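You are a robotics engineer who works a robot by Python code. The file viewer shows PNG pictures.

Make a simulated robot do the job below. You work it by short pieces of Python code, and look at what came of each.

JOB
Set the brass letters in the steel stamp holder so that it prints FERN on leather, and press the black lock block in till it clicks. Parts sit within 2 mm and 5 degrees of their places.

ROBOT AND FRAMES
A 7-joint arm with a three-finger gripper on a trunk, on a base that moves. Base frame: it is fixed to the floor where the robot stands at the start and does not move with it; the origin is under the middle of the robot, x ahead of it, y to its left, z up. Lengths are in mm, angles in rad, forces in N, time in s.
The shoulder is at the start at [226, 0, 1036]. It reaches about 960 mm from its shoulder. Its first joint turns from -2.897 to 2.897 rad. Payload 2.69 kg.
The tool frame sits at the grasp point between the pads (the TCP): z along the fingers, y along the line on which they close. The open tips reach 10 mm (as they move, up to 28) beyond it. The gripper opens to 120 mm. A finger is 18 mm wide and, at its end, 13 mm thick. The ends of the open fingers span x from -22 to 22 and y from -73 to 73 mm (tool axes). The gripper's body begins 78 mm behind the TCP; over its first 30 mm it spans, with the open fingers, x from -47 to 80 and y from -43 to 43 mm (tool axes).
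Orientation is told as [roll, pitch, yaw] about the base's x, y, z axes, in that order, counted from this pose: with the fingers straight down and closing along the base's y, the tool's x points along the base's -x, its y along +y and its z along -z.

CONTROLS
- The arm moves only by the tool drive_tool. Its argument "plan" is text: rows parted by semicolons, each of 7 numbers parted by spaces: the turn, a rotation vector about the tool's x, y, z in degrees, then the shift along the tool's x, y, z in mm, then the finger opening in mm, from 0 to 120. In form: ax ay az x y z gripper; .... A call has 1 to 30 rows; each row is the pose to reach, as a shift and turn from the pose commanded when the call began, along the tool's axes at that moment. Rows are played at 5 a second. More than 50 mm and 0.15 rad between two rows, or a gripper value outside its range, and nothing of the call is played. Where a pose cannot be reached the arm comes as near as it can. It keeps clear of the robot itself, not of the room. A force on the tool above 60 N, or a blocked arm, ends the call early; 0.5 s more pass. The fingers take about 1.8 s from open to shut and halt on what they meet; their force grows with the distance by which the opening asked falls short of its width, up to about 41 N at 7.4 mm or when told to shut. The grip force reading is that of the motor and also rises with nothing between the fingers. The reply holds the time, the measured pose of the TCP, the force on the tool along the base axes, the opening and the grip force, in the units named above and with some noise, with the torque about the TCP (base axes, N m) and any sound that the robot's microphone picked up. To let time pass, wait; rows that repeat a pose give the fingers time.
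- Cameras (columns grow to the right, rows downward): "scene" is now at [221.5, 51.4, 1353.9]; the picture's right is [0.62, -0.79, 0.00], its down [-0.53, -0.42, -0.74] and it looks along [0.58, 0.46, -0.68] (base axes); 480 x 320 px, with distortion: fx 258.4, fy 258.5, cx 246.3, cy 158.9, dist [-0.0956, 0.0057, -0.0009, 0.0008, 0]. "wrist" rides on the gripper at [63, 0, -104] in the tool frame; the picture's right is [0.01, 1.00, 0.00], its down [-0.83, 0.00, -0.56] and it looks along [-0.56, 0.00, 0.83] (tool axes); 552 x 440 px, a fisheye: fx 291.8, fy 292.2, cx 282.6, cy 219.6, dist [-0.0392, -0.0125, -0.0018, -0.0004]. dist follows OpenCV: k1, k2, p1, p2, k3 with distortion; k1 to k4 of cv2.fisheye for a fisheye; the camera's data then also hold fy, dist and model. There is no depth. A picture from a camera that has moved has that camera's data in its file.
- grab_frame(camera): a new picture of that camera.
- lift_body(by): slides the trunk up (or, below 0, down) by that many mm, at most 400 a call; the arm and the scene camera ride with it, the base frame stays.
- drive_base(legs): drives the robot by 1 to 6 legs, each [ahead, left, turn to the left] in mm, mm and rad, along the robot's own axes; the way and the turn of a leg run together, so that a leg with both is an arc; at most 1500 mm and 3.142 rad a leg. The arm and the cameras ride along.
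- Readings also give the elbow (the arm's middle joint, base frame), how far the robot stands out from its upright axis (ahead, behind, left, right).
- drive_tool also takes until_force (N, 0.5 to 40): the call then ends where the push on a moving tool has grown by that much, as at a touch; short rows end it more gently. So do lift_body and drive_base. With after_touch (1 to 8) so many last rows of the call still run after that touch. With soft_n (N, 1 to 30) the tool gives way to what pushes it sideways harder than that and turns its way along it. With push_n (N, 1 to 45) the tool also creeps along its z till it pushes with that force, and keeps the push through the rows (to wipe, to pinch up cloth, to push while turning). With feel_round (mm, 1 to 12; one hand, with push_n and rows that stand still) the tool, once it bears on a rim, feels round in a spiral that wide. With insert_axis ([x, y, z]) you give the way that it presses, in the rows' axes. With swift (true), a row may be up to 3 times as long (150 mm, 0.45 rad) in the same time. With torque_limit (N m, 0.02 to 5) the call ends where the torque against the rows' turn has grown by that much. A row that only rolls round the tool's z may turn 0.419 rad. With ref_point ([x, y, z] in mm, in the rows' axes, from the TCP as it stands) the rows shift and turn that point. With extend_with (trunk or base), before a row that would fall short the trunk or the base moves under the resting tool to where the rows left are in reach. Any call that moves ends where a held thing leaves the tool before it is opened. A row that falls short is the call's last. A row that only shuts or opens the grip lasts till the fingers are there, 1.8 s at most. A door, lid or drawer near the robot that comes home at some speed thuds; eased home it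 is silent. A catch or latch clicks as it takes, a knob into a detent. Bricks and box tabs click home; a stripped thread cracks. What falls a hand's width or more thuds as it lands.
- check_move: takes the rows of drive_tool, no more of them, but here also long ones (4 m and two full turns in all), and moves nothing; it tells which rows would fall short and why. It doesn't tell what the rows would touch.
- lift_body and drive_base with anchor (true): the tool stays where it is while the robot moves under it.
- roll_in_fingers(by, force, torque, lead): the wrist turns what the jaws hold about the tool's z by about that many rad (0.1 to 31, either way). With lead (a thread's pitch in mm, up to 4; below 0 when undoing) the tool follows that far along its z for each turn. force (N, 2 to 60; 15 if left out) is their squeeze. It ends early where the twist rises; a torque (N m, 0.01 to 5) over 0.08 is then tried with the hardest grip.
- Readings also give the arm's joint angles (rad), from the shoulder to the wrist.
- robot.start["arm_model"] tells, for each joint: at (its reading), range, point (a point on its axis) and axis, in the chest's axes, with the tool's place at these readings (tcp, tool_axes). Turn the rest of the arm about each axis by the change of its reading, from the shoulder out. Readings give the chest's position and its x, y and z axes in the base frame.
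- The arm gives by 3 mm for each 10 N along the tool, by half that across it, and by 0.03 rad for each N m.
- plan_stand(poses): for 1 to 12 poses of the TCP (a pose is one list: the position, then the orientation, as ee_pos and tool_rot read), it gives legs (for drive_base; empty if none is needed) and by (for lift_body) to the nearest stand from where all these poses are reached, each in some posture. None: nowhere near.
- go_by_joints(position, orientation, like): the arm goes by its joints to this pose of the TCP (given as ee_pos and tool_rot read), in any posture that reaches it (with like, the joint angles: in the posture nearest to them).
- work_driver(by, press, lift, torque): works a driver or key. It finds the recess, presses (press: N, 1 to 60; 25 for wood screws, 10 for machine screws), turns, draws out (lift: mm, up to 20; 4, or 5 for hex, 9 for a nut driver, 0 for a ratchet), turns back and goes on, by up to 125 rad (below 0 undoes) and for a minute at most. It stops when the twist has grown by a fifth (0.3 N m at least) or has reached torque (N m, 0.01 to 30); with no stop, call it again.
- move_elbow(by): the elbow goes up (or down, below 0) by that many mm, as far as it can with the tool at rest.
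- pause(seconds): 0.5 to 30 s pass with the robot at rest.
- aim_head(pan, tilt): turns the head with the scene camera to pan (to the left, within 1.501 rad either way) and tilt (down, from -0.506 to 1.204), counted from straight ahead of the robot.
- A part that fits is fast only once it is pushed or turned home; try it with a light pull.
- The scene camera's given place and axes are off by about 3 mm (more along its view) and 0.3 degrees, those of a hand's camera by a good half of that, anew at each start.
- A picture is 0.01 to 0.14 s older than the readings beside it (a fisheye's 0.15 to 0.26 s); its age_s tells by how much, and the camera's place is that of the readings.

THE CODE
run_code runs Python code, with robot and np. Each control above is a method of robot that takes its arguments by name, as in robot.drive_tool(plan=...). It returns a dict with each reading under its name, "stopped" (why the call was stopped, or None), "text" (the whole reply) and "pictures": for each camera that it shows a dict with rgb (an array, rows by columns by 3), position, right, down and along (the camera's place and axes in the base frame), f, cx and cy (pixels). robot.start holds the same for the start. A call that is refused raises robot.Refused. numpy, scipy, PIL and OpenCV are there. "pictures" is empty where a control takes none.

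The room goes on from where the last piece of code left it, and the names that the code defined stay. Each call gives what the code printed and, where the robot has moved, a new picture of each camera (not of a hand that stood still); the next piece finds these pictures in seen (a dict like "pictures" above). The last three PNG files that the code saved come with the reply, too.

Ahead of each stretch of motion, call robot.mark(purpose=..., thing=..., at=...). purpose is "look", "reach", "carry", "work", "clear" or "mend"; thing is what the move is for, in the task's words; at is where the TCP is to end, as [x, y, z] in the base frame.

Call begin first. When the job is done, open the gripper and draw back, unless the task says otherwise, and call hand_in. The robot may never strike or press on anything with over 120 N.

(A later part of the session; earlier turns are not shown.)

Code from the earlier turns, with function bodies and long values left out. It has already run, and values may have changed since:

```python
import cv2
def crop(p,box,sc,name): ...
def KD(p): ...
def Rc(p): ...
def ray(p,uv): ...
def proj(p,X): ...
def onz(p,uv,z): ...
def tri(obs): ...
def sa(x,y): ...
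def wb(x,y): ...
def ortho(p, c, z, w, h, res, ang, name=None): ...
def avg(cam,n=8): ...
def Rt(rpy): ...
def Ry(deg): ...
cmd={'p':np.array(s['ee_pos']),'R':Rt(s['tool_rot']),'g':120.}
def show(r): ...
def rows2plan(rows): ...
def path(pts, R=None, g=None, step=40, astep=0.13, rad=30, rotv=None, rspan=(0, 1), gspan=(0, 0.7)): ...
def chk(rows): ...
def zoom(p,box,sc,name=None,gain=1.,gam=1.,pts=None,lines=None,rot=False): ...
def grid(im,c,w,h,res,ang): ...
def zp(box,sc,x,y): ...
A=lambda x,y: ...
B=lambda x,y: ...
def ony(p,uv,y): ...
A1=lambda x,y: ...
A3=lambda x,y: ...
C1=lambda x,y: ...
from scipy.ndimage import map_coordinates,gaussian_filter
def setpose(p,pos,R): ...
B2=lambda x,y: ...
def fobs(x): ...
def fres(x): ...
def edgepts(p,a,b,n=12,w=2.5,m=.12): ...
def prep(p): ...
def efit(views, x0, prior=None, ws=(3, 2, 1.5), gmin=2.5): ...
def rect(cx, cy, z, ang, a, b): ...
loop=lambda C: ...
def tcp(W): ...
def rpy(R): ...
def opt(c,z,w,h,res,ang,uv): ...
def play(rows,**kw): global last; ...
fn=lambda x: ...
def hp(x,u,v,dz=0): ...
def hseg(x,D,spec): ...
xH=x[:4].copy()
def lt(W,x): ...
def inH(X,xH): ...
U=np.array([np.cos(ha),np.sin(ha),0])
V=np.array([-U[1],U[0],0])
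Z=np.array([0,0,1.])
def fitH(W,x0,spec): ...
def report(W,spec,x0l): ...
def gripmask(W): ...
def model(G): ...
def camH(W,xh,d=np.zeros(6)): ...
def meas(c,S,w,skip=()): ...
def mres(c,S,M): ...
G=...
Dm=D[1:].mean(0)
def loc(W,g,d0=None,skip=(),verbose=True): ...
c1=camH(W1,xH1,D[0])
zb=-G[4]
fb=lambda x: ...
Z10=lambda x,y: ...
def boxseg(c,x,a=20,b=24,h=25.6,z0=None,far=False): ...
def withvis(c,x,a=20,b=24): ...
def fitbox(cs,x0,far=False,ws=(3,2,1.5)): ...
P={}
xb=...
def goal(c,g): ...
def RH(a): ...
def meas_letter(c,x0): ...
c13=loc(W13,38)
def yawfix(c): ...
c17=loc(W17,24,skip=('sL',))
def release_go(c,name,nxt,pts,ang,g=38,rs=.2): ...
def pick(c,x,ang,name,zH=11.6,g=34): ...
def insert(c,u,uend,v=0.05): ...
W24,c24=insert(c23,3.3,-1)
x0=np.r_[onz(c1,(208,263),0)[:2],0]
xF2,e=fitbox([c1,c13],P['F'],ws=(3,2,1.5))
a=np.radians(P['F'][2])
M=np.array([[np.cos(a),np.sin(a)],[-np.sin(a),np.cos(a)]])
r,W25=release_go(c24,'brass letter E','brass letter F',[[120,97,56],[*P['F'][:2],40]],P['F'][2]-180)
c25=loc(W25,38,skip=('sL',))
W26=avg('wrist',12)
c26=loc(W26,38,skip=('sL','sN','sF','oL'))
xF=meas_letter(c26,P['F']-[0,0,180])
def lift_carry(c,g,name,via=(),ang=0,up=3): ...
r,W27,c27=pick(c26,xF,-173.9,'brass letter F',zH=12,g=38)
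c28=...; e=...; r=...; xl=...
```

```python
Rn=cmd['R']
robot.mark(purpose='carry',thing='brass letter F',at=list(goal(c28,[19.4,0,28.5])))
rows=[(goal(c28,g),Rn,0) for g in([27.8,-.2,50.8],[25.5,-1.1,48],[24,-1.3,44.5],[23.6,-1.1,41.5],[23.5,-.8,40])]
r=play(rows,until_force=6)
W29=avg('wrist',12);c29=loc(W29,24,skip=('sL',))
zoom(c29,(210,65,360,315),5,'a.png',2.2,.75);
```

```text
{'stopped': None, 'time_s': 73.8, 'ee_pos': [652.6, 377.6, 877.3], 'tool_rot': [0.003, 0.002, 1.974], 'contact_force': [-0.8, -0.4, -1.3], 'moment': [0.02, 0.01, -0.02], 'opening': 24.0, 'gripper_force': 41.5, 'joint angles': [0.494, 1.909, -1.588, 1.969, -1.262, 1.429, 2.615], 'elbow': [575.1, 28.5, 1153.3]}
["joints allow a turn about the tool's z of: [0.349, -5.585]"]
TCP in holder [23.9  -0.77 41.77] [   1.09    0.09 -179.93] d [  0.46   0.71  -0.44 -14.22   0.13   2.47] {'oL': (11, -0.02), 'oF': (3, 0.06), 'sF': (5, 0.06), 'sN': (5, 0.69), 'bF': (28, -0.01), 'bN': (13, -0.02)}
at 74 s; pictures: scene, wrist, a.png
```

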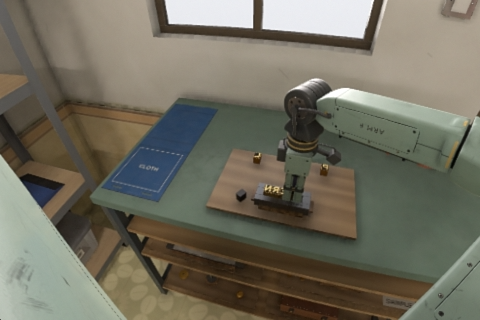

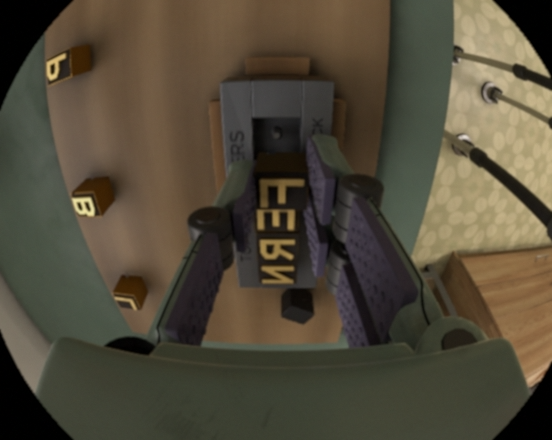

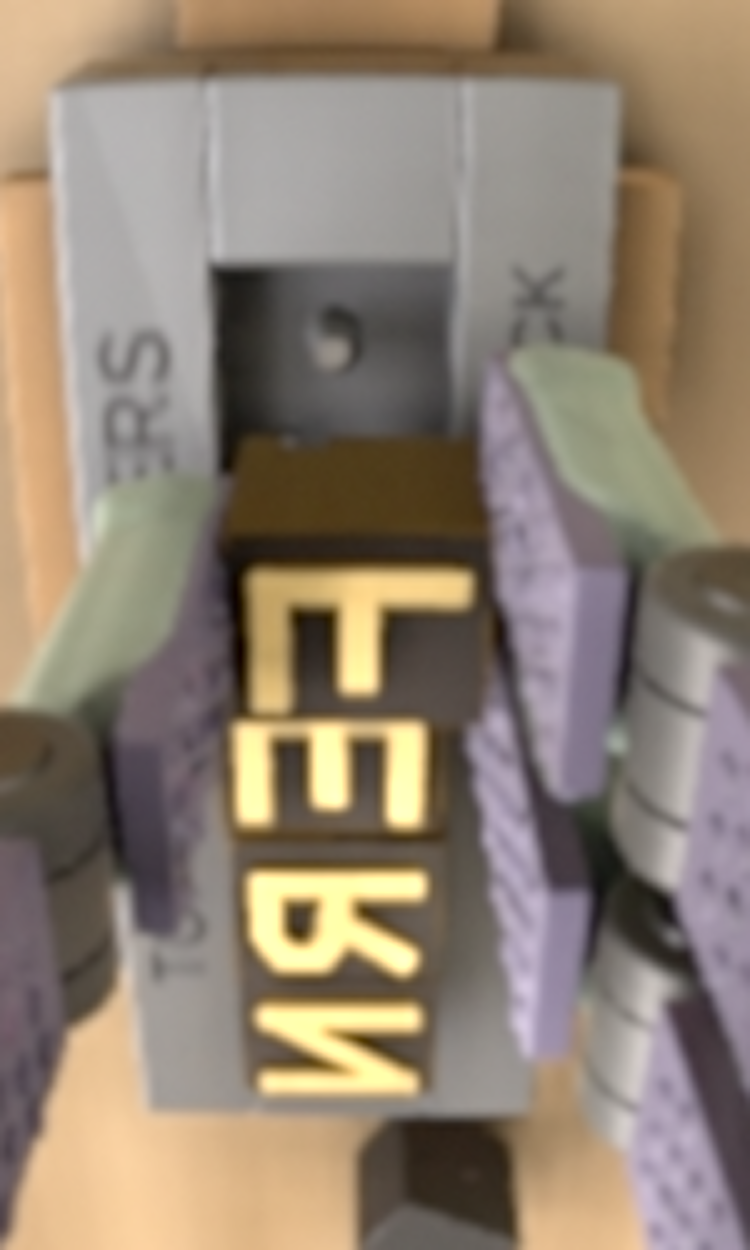

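```python
loc1=loc
def loc(W,g,d0=None,skip=('sL',),verbose=True):
    W['g']=g;W['m']=gripmask(W);prep(W)
    if g<30: W['m'][148:220,250:315]=1
    f=cv2.GaussianBlur(W['f32'],(0,0),1.0)
    gm=np.minimum(np.sqrt((cv2.Sobel(f,-1,1,0)**2+cv2.Sobel(f,-1,0,1)**2).sum(2))/8,9)*(1-W['m'])
    X=np.vstack([np.linspace(a,b,40 if k[0]=='b' else 25) for k,(a,b) in model(G).items() if k[0]!='f' and k not in skip])
    best=(-1,None);c0=camH(W,xH,np.r_[0,0,Dm[2],2,0,2])
    for du in np.arange(-5,7,1.):
        for dv in np.arange(-6,6,1.):
            for dz in(-2,0,2):
                uv=proj(c0,X-[du,dv,dz]);sc=map_coordinates(gm,[uv[:,1],uv[:,0]],order=1).sum()
                if sc>best[0]:best=(sc,np.r_[du,dv,Dm[2]+dz,2,0,2])
    return loc1(W,g,best[1],skip,verbose)
c29=loc(W29,24)
zoom(c29,(210,65,360,315),5,'a.png',2.2,.75,lines=list(model(G).values())[:8]+lt(c29,xl));
print([lt(c29,xl)[i][1] for i in(2,3)])
```

```text
TCP in holder [21.88 -2.65 40.14] [   0.25    0.19 -179.96] d [-1.75 -2.72 -1.94  0.4  -1.73  2.02] {'oL': (11, 0.1), 'oF': (7, -0.1), 'oR': (12, -0.1), 'oN': (4, -0.05), 'sF': (9, 0.3), 'sR': (12, 0.6), 'sN': (4, 0.1), 'bF': (30, -0.0), 'bN': (13, 0.0)}
[array([32.7 ,  9.11,  5.26]), array([ 32.83, -14.89,   5.37])]
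at 74 s; pictures: a.png
```

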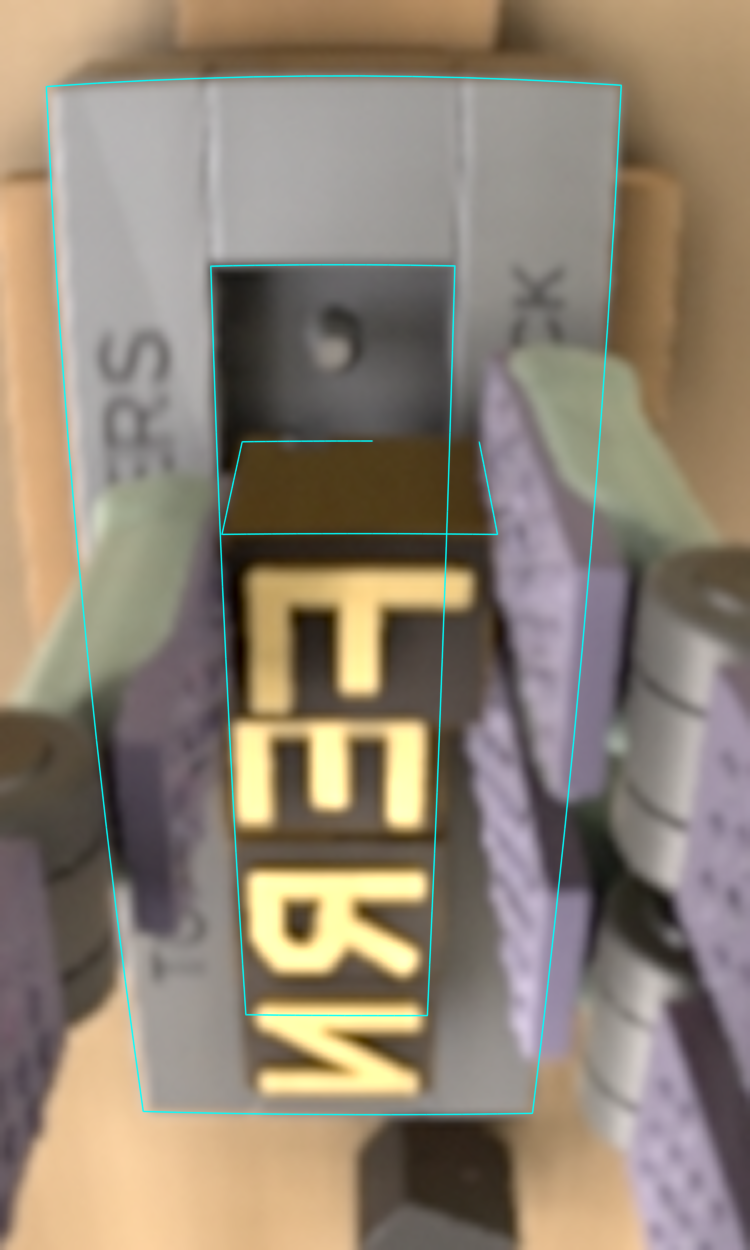

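```python
Rn=cmd['R']
rows=[(goal(c29,g),Rn,0) for g in([22,-1.6,40],[22.2,-.7,39.7],[22.2,-.2,39.4])]
r=play(rows,until_force=6)
W30=avg('wrist',12);c30=loc(W30,24)
zoom(c30,(210,65,360,315),5,'a.png',2.2,.75,lines=list(model(G).values())[:8]+lt(c30,xl));
print([lt(c30,xl)[i][1] for i in(2,3)])
```

```text
{'stopped': None, 'time_s': 74.6, 'ee_pos': [655.4, 377.3, 877.4], 'tool_rot': [0.003, 0.002, 1.974], 'contact_force': [-0.2, 0.2, -1.3], 'moment': [0.02, 0.0, -0.06], 'opening': 24.0, 'gripper_force': 41.1, 'joint angles': [0.492, 1.906, -1.592, 1.962, -1.264, 1.428, 2.609], 'elbow': [578.9, 30.9, 1154.5]}
["joints allow a turn about the tool's z of: [0.349, -5.585]"]
TCP in holder [22.04 -0.93 39.95] [   0.32    0.15 -179.94] d [-1.78 -1.5  -2.09 -0.43 -1.16  1.59] {'oL': (11, 0.07), 'oF': (8, -0.15), 'oR': (12, -0.32), 'oN': (4, -0.16), 'sF': (9, 0.02), 'sR': (12, 0.28), 'sN': (5, -0.62), 'bF': (28, -0.02), 'bN': (13, 0.01)}
[array([32.83, 10.79,  5.05]), array([ 32.97, -13.21,   5.18])]
at 75 s; pictures: scene, wrist, a.png
```

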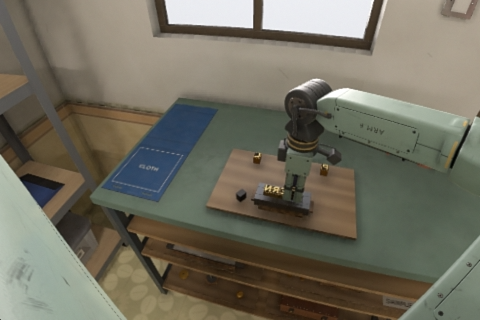

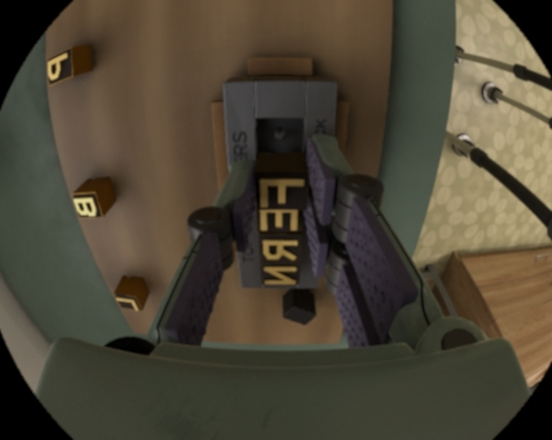

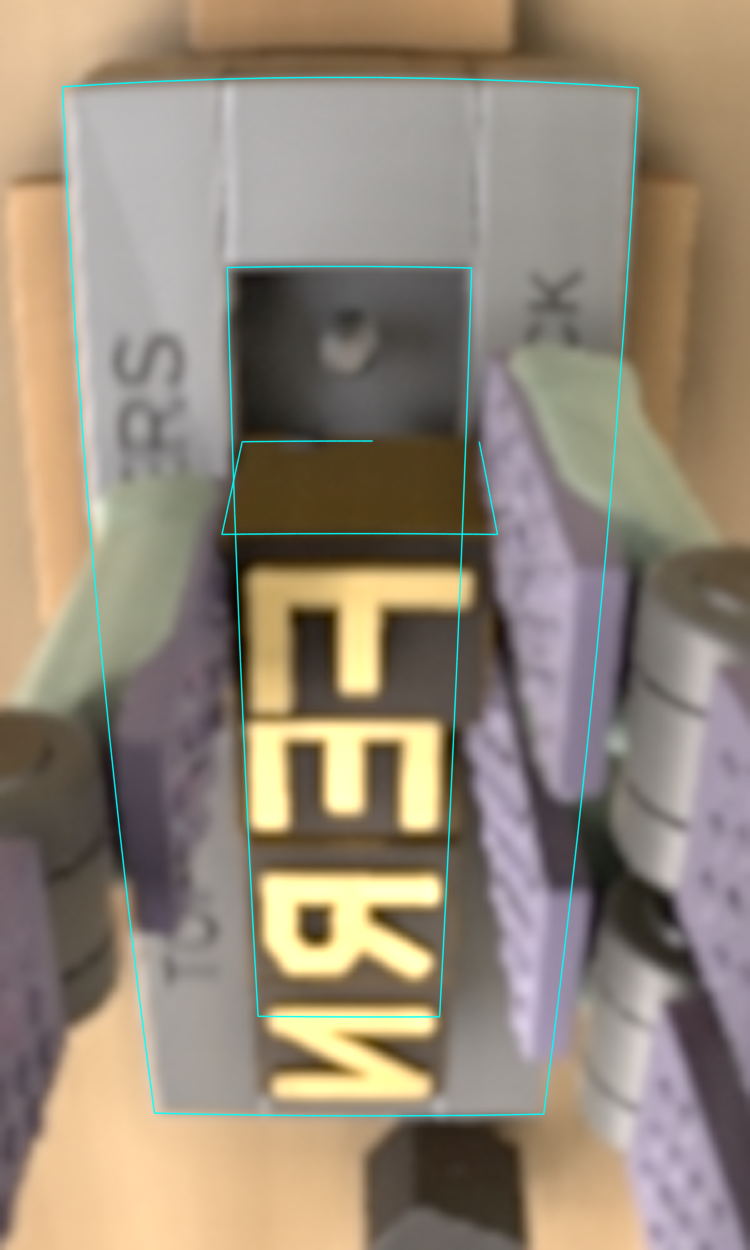

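```python
W31,c31=insert(c30,22.1,19.3,v=0.22)
zoom(c31,(210,65,360,315),5,'a.png',2.2,.75);
```

```text
{'stopped': None, 'time_s': 76.6, 'ee_pos': [656.3, 376.1, 866.0], 'tool_rot': [0.006, 0.0, 1.976], 'contact_force': [-3.5, -0.9, -0.1], 'moment': [-0.01, 0.06, 0.05], 'opening': 24.0, 'gripper_force': 41.2, 'joint angles': [0.487, 1.894, -1.614, 1.963, -1.281, 1.414, 2.611], 'elbow': [580.5, 29.3, 1148.0]}
["joints allow a turn about the tool's z of: [0.349, -5.585]"]
TCP in holder [22.82  0.32 29.05] [   0.3     0.2  -179.99] d [-3.29 -2.67 -2.43  0.89 -2.59 -1.27] {'oL': (7, 0.15), 'oF': (7, -0.13), 'oR': (12, -0.1), 'oN': (4, -0.18), 'sF': (9, -0.33), 'sR': (12, 0.51), 'sN': (2, -1.18), 'bF': (26, -0.02), 'bN': (13, 0.0)}
fv -3.5721919065760885 gap 3.5204321544163086
{'stopped': None, 'time_s': 78.3, 'ee_pos': [653.1, 381.0, 866.5], 'tool_rot': [0.006, 0.005, 1.972], 'contact_force': [0.5, -3.3, 0.2], 'moment': [-0.11, 0.0, 0.0], 'opening': 24.0, 'gripper_force': 40.8, 'joint angles': [0.476, 1.897, -1.616, 1.965, -1.281, 1.414, 2.623], 'elbow': [580.0, 32.1, 1148.8]}
["joints allow a turn about the tool's z of: [0.349, -5.585]"]
TCP in holder [19.15 -0.23 28.36] [   0.31    0.41 -179.96] d [-1.01 -2.6  -2.29 -0.69 -1.68  2.67] {'oL': (10, 0.12), 'oF': (8, -0.08), 'oR': (12, -0.14), 'oN': (4, -0.09), 'sF': (10, 0.26), 'sR': (12, 0.77), 'sN': (3, -0.94), 'bF': (27, -0.01), 'bN': (12, -0.01)}
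at 78 s; pictures: scene, wrist, a.png
```

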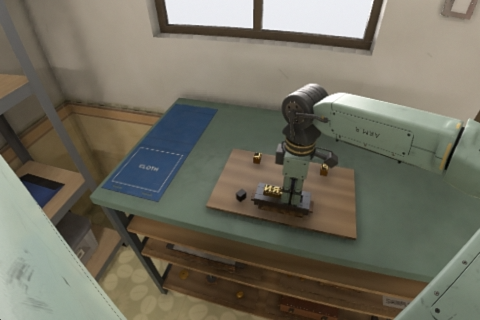

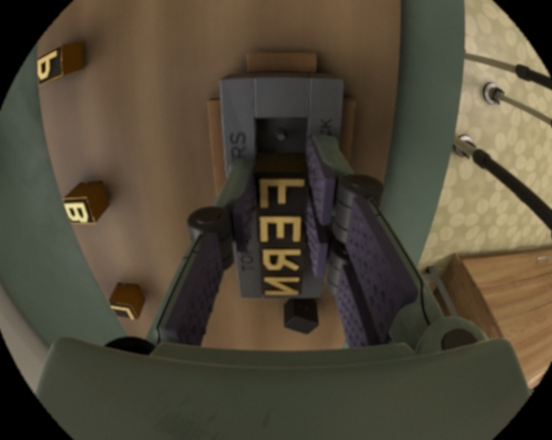

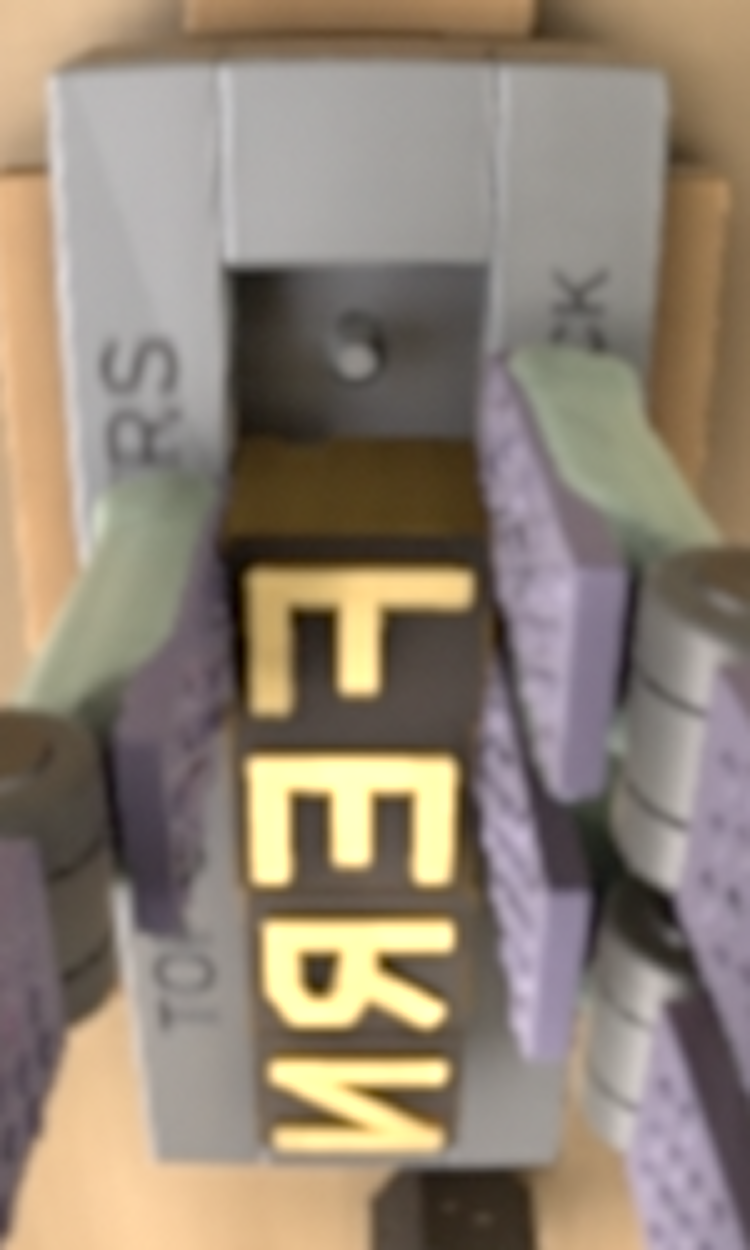

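```python
q=cmd['p'].copy();Rn=cmd['R'];q2=q+1.3*U
robot.mark(purpose='clear',thing='brass letter F',at=list(q2+28*Z))
r=play([(q2,Rn,0),(q2,Rn,30),(q2,Rn,30)]+[(q2+Z*k,Rn,34) for k in(3,12,23,29)])
W32=avg('wrist',12);c32=loc(W32,34)
zoom(c32,(220,75,345,300),5,'b.png',2,.75,lines=sum([loop(rect(u,0,15.6,0,20,24)) for u in(-40.1,-20.1,-.1,19.9)],[]));
T=[goal(c32,[-95,-15,56]),goal(c32,[xb[0],xb[1],40])]
rows=path(T,RH(xb[2]),34,step=30,astep=.145);t=robot.check_move(plan=rows2plan(rows))['text'];print(t)
if not r['stopped'] and 'every row is in reach' in t and tcp(c32)[0][2]>50:
    robot.mark(purpose='reach',thing='black lock block',at=list(T[-1]-25*Z))
    r=play(rows)
    W33=avg('wrist',12);c33=loc(W33,34)
    cv=withvis(c33,xb,17,23)
    xB,e=efit([(cv,lambda x:boxseg(cv,x,x[3],x[4],x[5],far=True))],xb,ws=(2.5,2,1.5),prior=lambda x:[(x[5]-22.8)/.3]);print(xB,e)
    zoom(c33,(215,100,390,300),6,'a.png',1.8,.75,lines=boxseg(cv,xB,*xB[3:],far=True));
```

```text
{'stopped': None, 'time_s': 80.4, 'ee_pos': [653.4, 381.9, 896.3], 'tool_rot': [-0.003, 0.002, 1.973], 'contact_force': [0.4, 0.9, -0.2], 'moment': [0.02, 0.0, -0.01], 'opening': 34.3, 'gripper_force': 0.0, 'joint angles': [0.49, 1.934, -1.562, 1.955, -1.234, 1.445, 2.611], 'elbow': [573.8, 31.4, 1164.3]}
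["joints allow a turn about the tool's z of: [0.349, -5.585]"]
TCP in holder [18.81 -0.48 57.06] [  -0.16    0.   -179.86] d [-1.   -1.71 -3.44 -0.75  1.91  4.53] {'oL': (11, 0.21), 'oF': (8, -0.11), 'oR': (12, -0.1), 'oN': (6, -0.01), 'sF': (15, 0.25), 'sR': (12, 1.2), 'sN': (9, 0.11), 'bL': (24, -0.09), 'bF': (32, -0.01), 'bN': (14, -0.01)}
every row is in reach
{'stopped': None, 'time_s': 85.7, 'ee_pos': [589.1, 490.4, 878.4], 'tool_rot': [-0.003, -0.004, -1.703], 'contact_force': [0.0, 1.0, -0.6], 'moment': [-0.03, 0.02, 0.02], 'opening': 34.3, 'gripper_force': 0.0, 'joint angles': [0.168, 1.714, -1.471, 1.901, -1.4, 1.62, 0.305], 'elbow': [616.1, 133.8, 1089.4]}
["joints allow a turn about the tool's z of: [2.793, -3.316]"]
TCP in holder [-105.39  -16.56   40.71] [ -0.06  -0.18 -31.15] d [ 2.48 -0.24 -2.48  1.13 -0.37 -5.74] {'oL': (3, 0.31), 'oN': (4, -0.14), 'bL': (14, 0.0), 'bF': (31, -0.01), 'bR': (18, 0.1), 'bN': (25, 0.02)}
[-107.38  -16.36  -30.33   17.15   22.73   23.04] [(5, 0.23), (12, 0.03), (12, -0.36), (12, 0.37), (12, 0.34), (12, 0.0), (12, 0.36)]
at 86 s; pictures: scene, wrist, b.png, a.png
```

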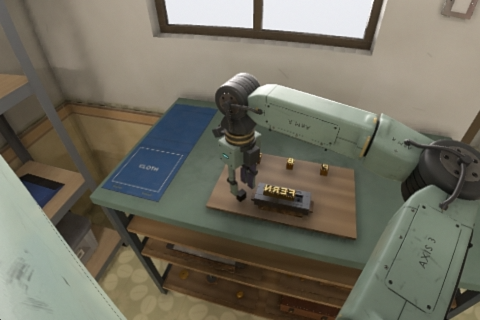

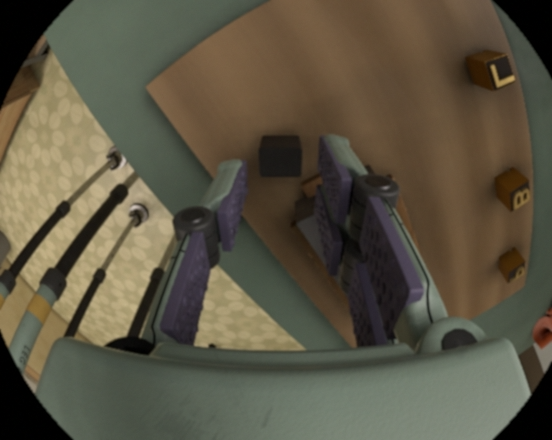

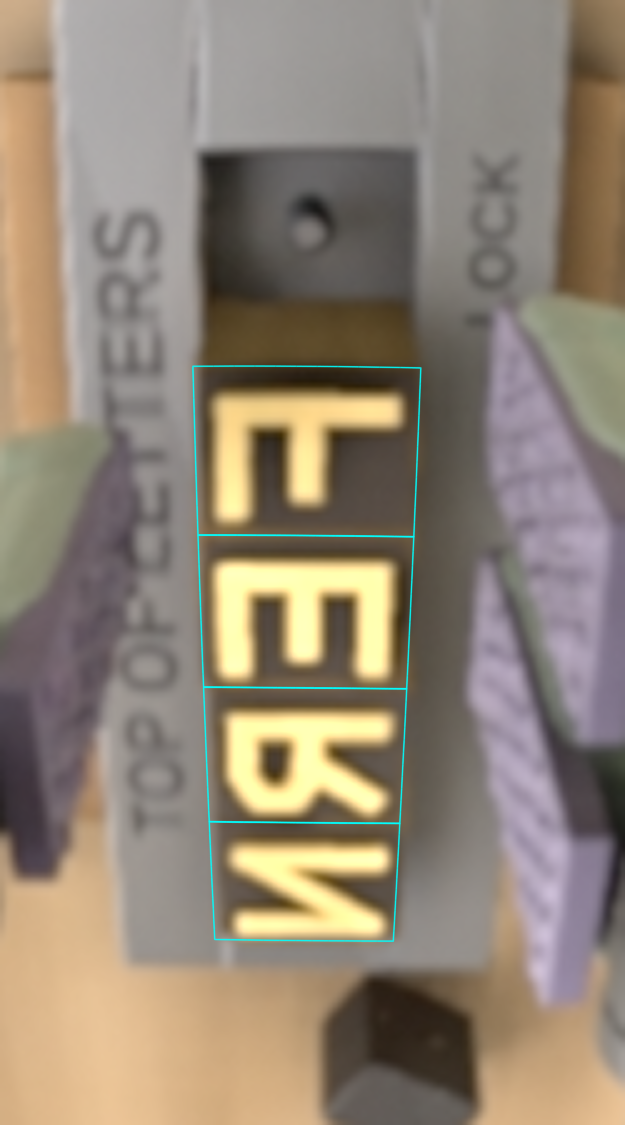

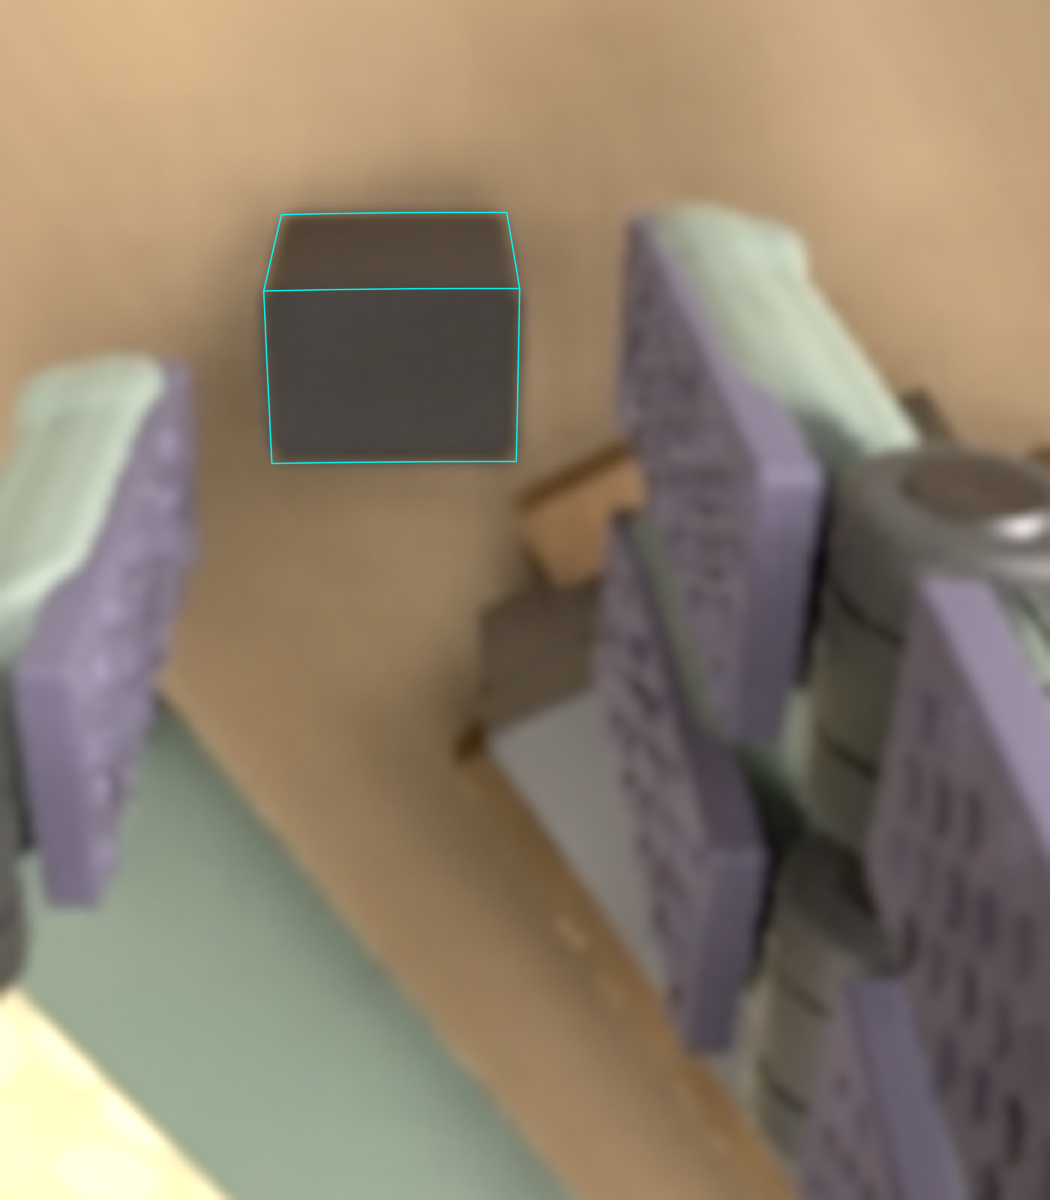

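```python
r,W34,c34=pick(c33,xB[:2]-.5*np.array([.862,-.506]),-30.3,'black lock block',zH=14.9,g=31)
X,e=tri([(c24,zp((210,35),5,357,1021)),(c31,zp((210,65),5,357,358)),(c32,zp((220,75),5,311,231)),(c17,zp((210,65),5,360,978))]);print('stud head',X,e)
X,e=tri([(c24,zp((210,35),5,354,985)),(c31,zp((210,65),5,358,338)),(c17,zp((210,65),5,357,945))]);print('stud foot',X,e)
zoom(c34,(215,100,390,300),6,'a.png',1.8,.75);
```

```text
{'stopped': None, 'time_s': 87.2, 'ee_pos': [589.6, 493.7, 852.3], 'tool_rot': [-0.002, -0.005, -1.687], 'contact_force': [0.5, -0.7, -0.4], 'moment': [0.02, 0.02, 0.02], 'opening': 31.0, 'gripper_force': 0.1, 'joint angles': [0.164, 1.684, -1.517, 1.909, -1.442, 1.587, 0.293], 'elbow': [619.2, 133.7, 1078.2]}
["joints allow a turn about the tool's z of: [2.793, -3.316]"]
TCP in holder [-108.12  -16.03   16.27] [ -0.08  -0.22 -29.66] d [ 0.56 -0.36 -1.27  0.33  1.19  3.61] {'oL': (2, 0.28), 'oN': (3, -0.2), 'bL': (13, -0.02), 'bF': (26, 0.0), 'bR': (12, 0.01), 'bN': (20, 0.03)}
foot in tool [-0.15  0.15 41.88]
{'stopped': None, 'time_s': 88.4, 'ee_pos': [589.1, 493.3, 852.4], 'tool_rot': [-0.002, -0.005, -1.687], 'contact_force': [0.7, -0.1, 1.2], 'moment': [-0.01, 0.02, 0.02], 'opening': 23.7, 'gripper_force': 40.8, 'joint angles': [0.164, 1.684, -1.517, 1.911, -1.442, 1.587, 0.293], 'elbow': [619.2, 134.3, 1080.3]}
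['mean force: [-0.04, -0.16, 0.18]', "joints allow a turn about the tool's z of: [2.793, -3.316]"]
TCP in holder [-107.91  -16.5    14.51] [ -0.09  -0.28 -29.63] d [ 0.6  -0.22 -3.19 -0.3   0.43  4.06] {'oL': (1, 0.19), 'oN': (1, -0.22), 'bL': (13, -0.01), 'bF': (26, -0.03), 'bR': (12, -0.01), 'bN': (18, -0.01)}
stud head [40.23  0.01 -2.24] [array([-0.4, -0.2]), array([-0.3,  0. ]), array([-0.6, -0.1]), array([-0.5,  0.2])]
stud foot [40.32 -0.15 -9.01] [array([0. , 0.2]), array([-0.2,  0. ]), array([-0.2, -0.2])]
at 88 s; pictures: scene, wrist, a.png
```

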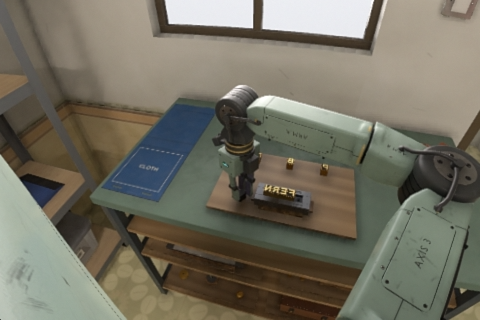

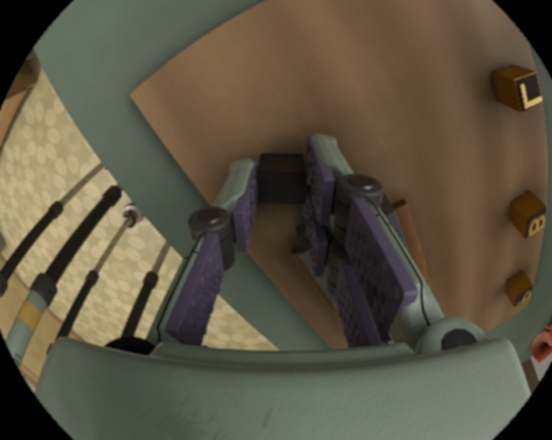

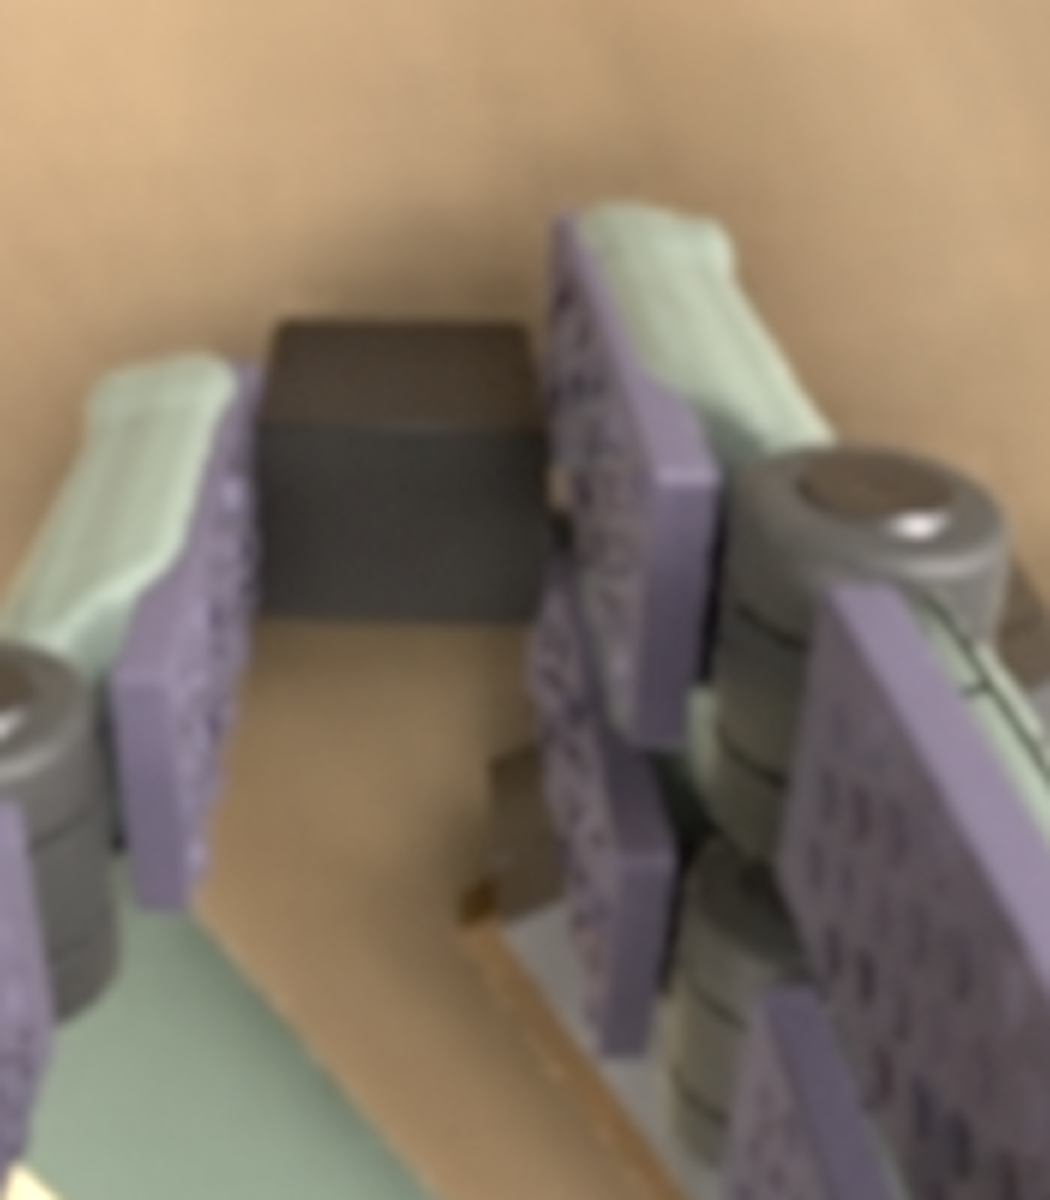

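```python
fb=lambda x:(lambda T,B_:[(T[0],T[1]),(B_[0],B_[1]),(T[0]*.6+B_[0]*.4,B_[0]),(T[1]*.6+B_[1]*.4,B_[1]),(T[2],T[3])])(rect(x[0],x[1],zb+x[5],x[2],x[3],x[4]),rect(x[0],x[1],zb,x[2],x[3],x[4]))
xB2,e=efit([(c34,fb)],xB,ws=(3,2,1.5),gmin=1.5,prior=lambda x:[(x[5]-23)/.5]);print(xB2,e)
p,R=tcp(c34);footT=R.T@(np.r_[xB2[:2],zb]-p);print('foot in tool',footT)
r=lift_carry(c34,[45,1.5,52],'black lock block',via=[[45,1.5,68]],up=16)
W35=avg('wrist',12);c35=loc(W35,24)
p,R=tcp(c35);print('foot',p+R@footT)
zoom(c35,(210,5,360,255),5,'a.png',2,.75,lines=list(model(G).values())[:8]);
```

```text
[-108.    -16.73  -31.11   17.14   22.12   23.21] [(12, -0.02), (12, 0.01), (12, -0.01), (12, 0.0), (12, -0.01)]
foot in tool [ 0.16 -0.17 40.12]
{'stopped': None, 'time_s': 91.5, 'ee_pos': [667.6, 358.0, 889.6], 'tool_rot': [-0.001, -0.004, -1.171], 'contact_force': [0.4, -1.4, 0.2], 'moment': [0.0, -0.01, 0.01], 'opening': 23.7, 'gripper_force': 40.8, 'joint angles': [0.515, 1.653, -1.391, 1.95, -1.428, 1.712, -0.522], 'elbow': [592.4, 12.8, 1072.5]}
["joints allow a turn about the tool's z of: [3.665, -2.443]"]
TCP in holder [46.99  2.96 54.27] [ 0.11 -0.26 -0.04] d [ 1.09 -1.52 -0.32  2.53  2.33  3.18] {'oF': (13, 0.0), 'oN': (16, -0.05), 'sF': (12, -0.1), 'sN': (8, -0.95), 'bF': (26, 0.0), 'bR': (15, -0.01), 'bN': (17, 0.1)}
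foot [47.01  2.86 14.14]
at 92 s; pictures: scene, wrist, a.png
```

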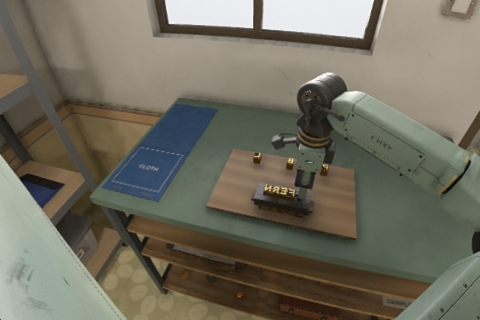

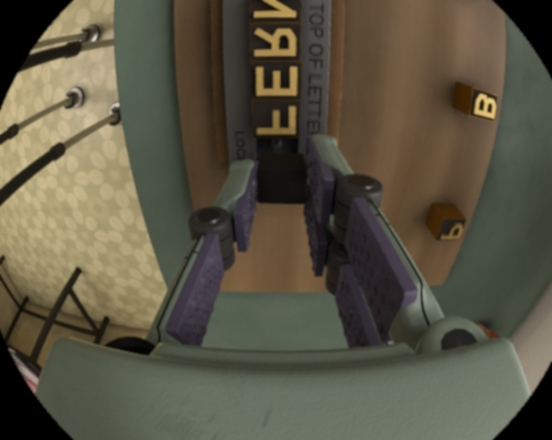

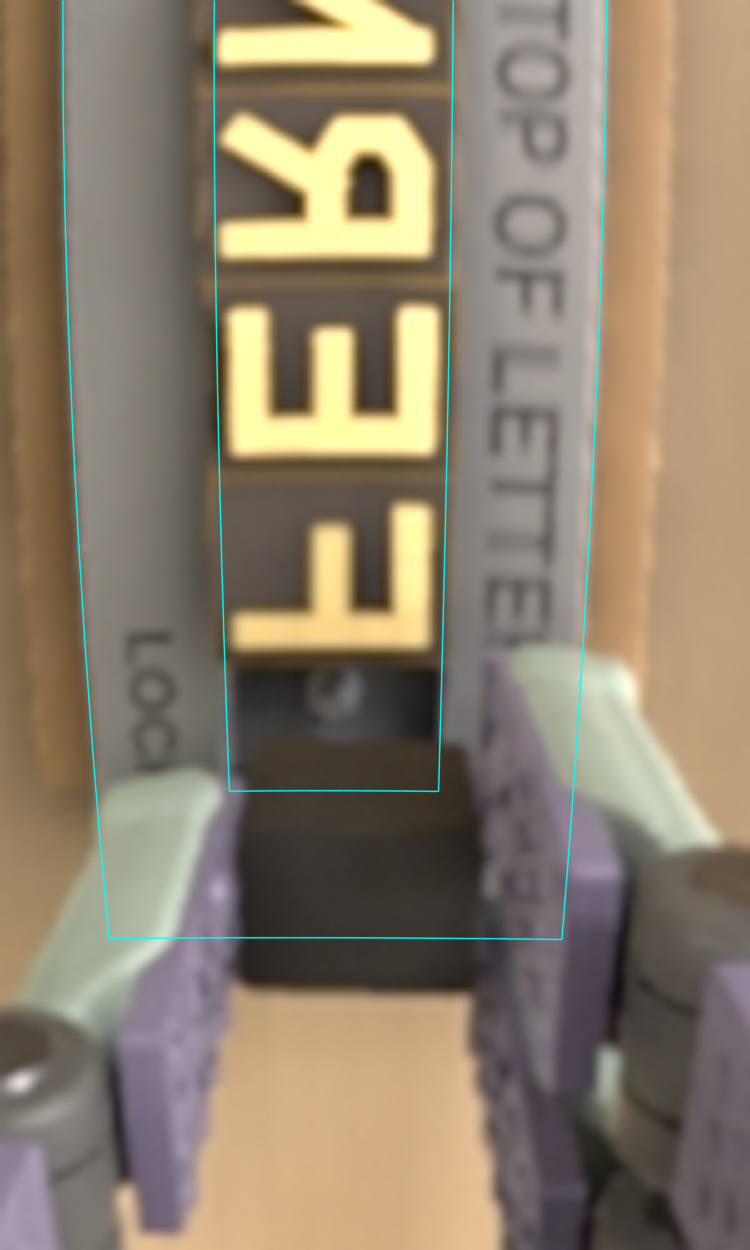

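```python
def glyphs(c,us=(-40.1,-20.1,-.1,19.9),z=17.1):
    o=[]
    for u in us:
        uu,vv=np.meshgrid(np.arange(u-9.5,u+9.5,.1),np.arange(-11.5,11.5,.1));m=proj(c,np.dstack([uu,vv,np.full_like(uu,z)])).astype(np.float32)
        if m[...,1].min()<0:o.append([np.nan]*4);continue
        g=cv2.remap(c['f32'][...,1],m[...,0],m[...,1],cv2.INTER_CUBIC);k=g>(np.percentile(g,90)+np.percentile(g,15))/2
        o.append([uu[k].mean()-u,vv[k].mean(),(np.percentile(uu[k],.7)+np.percentile(uu[k],99.3))/2-u,(np.percentile(vv[k],.7)+np.percentile(vv[k],99.3))/2])
    return np.array(o)
for c in(c25,c32,c35):print(glyphs(c).T)
print('stud',onz(c35,zp((210,5),5,335,693),-2.2))
Rn=cmd['R']
robot.mark(purpose='carry',thing='black lock block',at=list(goal(c35,[40.2,0.2,33])))
rows=[(goal(c35,g),Rn,0) for g in([46.2,2.7,53],[44.7,2.2,49.5],[43.4,1.8,46],[42.7,1.5,43.8],[42.5,1.3,42.7])]
r=play(rows,until_force=5)
W36=avg('wrist',12);c36=loc(W36,24,skip=('sL','sN','sF'));p,R=tcp(c36);print('foot',p+R@footT);print(glyphs(c36).T)
zoom(c36,(210,5,360,255),5,'a.png',2,.75,lines=list(model(G).values())[:4]+loop(rect(19.9,0,15.6,0,20,24)));
```

```text
[[-0.25  0.52  2.55 -1.84]
 [-0.37  0.34  0.   -0.98]
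 [-0.15  0.1   1.3  -0.1 ]
 [-0.45 -0.4   0.15 -0.05]]
[[-0.35  0.52  1.09  1.74]
 [-0.7   0.37  0.38  2.27]
 [-0.35  0.1  -0.1  -0.15]
 [-0.75 -0.3   0.25  0.1 ]]
[[  nan  0.5   0.89  1.68]
 [  nan  0.67  0.53  2.55]
 [  nan  0.   -0.25 -0.23]
 [  nan -0.15  0.4   0.35]]
stud [38.67  0.2  -2.2 ]
{'stopped': None, 'time_s': 92.9, 'ee_pos': [662.5, 363.6, 878.3], 'tool_rot': [0.001, -0.004, -1.171], 'contact_force': [0.2, 0.0, -0.3], 'moment': [0.0, 0.0, 0.03], 'opening': 23.7, 'gripper_force': 41.2, 'joint angles': [0.508, 1.641, -1.412, 1.963, -1.447, 1.695, -0.504], 'elbow': [592.6, 12.5, 1067.4]}
["joints allow a turn about the tool's z of: [3.665, -2.443]"]
TCP in holder [41.11  0.54 41.57] [ 0.21 -0.31 -0.12] d [ 1.32 -1.25 -2.16  2.6   0.15  3.22] {'oF': (13, -0.09), 'oN': (15, -0.1), 'bF': (23, 0.01), 'bR': (17, 0.0), 'bN': (17, 0.01)}
foot [41.16  0.51  1.45]
[[  nan  0.37  0.77  1.3 ]
 [  nan  0.68  0.43  2.41]
 [  nan -0.15 -0.35 -0.45]
 [  nan -0.15  0.4   0.3 ]]
at 93 s; pictures: scene, wrist, a.png
```

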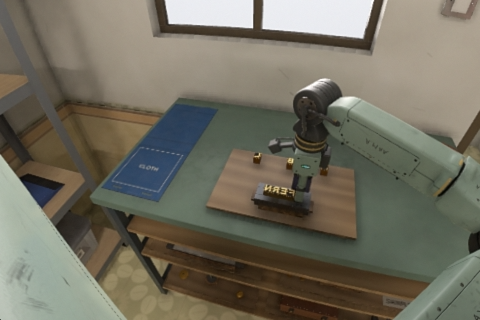

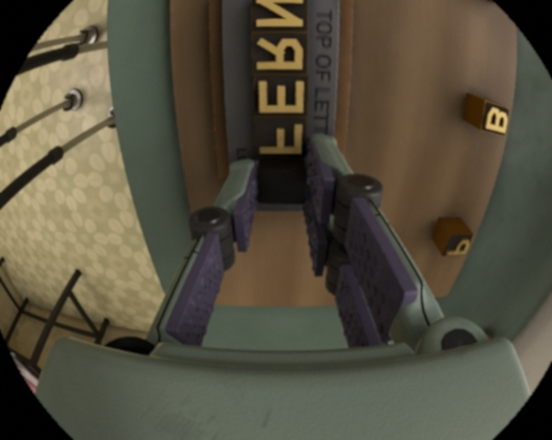

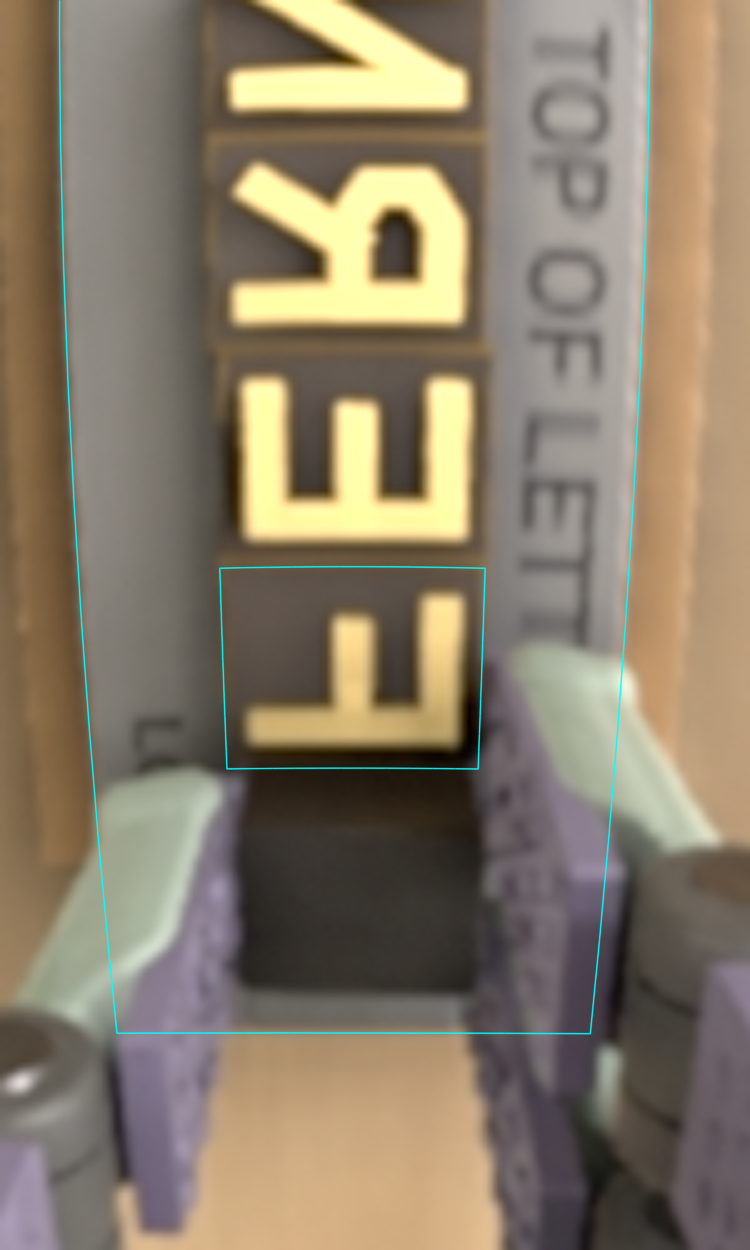

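```python
Rn=cmd['R'];q=cmd['p']-1.1*U-.15*V
rows=[(q-Z*k,Rn,0) for k in(0,.5,1.5,3,4.5,6,7.5,9,10.5,11.5)]
r=play(rows,until_force=6)
W37=avg('wrist',12);c37=loc(W37,24,skip=('sL','sN','sF'));p,R=tcp(c37);print('foot',p+R@footT);print(glyphs(c37).T)
zoom(c37,(210,5,360,255),5,'a.png',2,.75,lines=list(model(G).values())[:4]+loop(rect(19.9,0,15.6,0,20,24)));
```

```text
{'stopped': "stopped in row 10: the force on the tool changed by as much as was asked; the commanded pose now lies on the row's line, as far along as the tool got", 'time_s': 95.6, 'ee_pos': [660.9, 363.3, 867.8], 'tool_rot': [-0.002, -0.006, -1.173], 'contact_force': [-0.3, -1.9, -1.2], 'moment': [0.01, 0.02, -0.03], 'opening': 23.7, 'gripper_force': 41.0, 'joint angles': [0.51, 1.63, -1.431, 1.97, -1.461, 1.682, -0.499], 'elbow': [590.4, 12.0, 1061.8]}
["joints allow a turn about the tool's z of: [3.665, -2.443]", 'heard: snap', "stopped in row 10: the force on the tool changed by as much as was asked; the commanded pose now lies on the row's line, as far along as the tool got"]
TCP in holder [40.56 -0.03 30.48] [ 0.02 -0.23 -0.22] d [ 0.97 -1.5  -1.77  2.09  1.36  3.23] {'oF': (11, -0.11), 'oR': (6, 0.04), 'oN': (14, -0.16), 'bF': (21, 0.07), 'bR': (18, 0.02), 'bN': (16, 0.05)}
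foot [40.56 -0.18 -9.65]
[[  nan  0.6   0.94  1.68]
 [  nan  0.72  0.46  1.88]
 [  nan  0.05 -0.2  -0.15]
 [  nan -0.15  0.45 -0.2 ]]
at 96 s; pictures: scene, wrist, a.png
```

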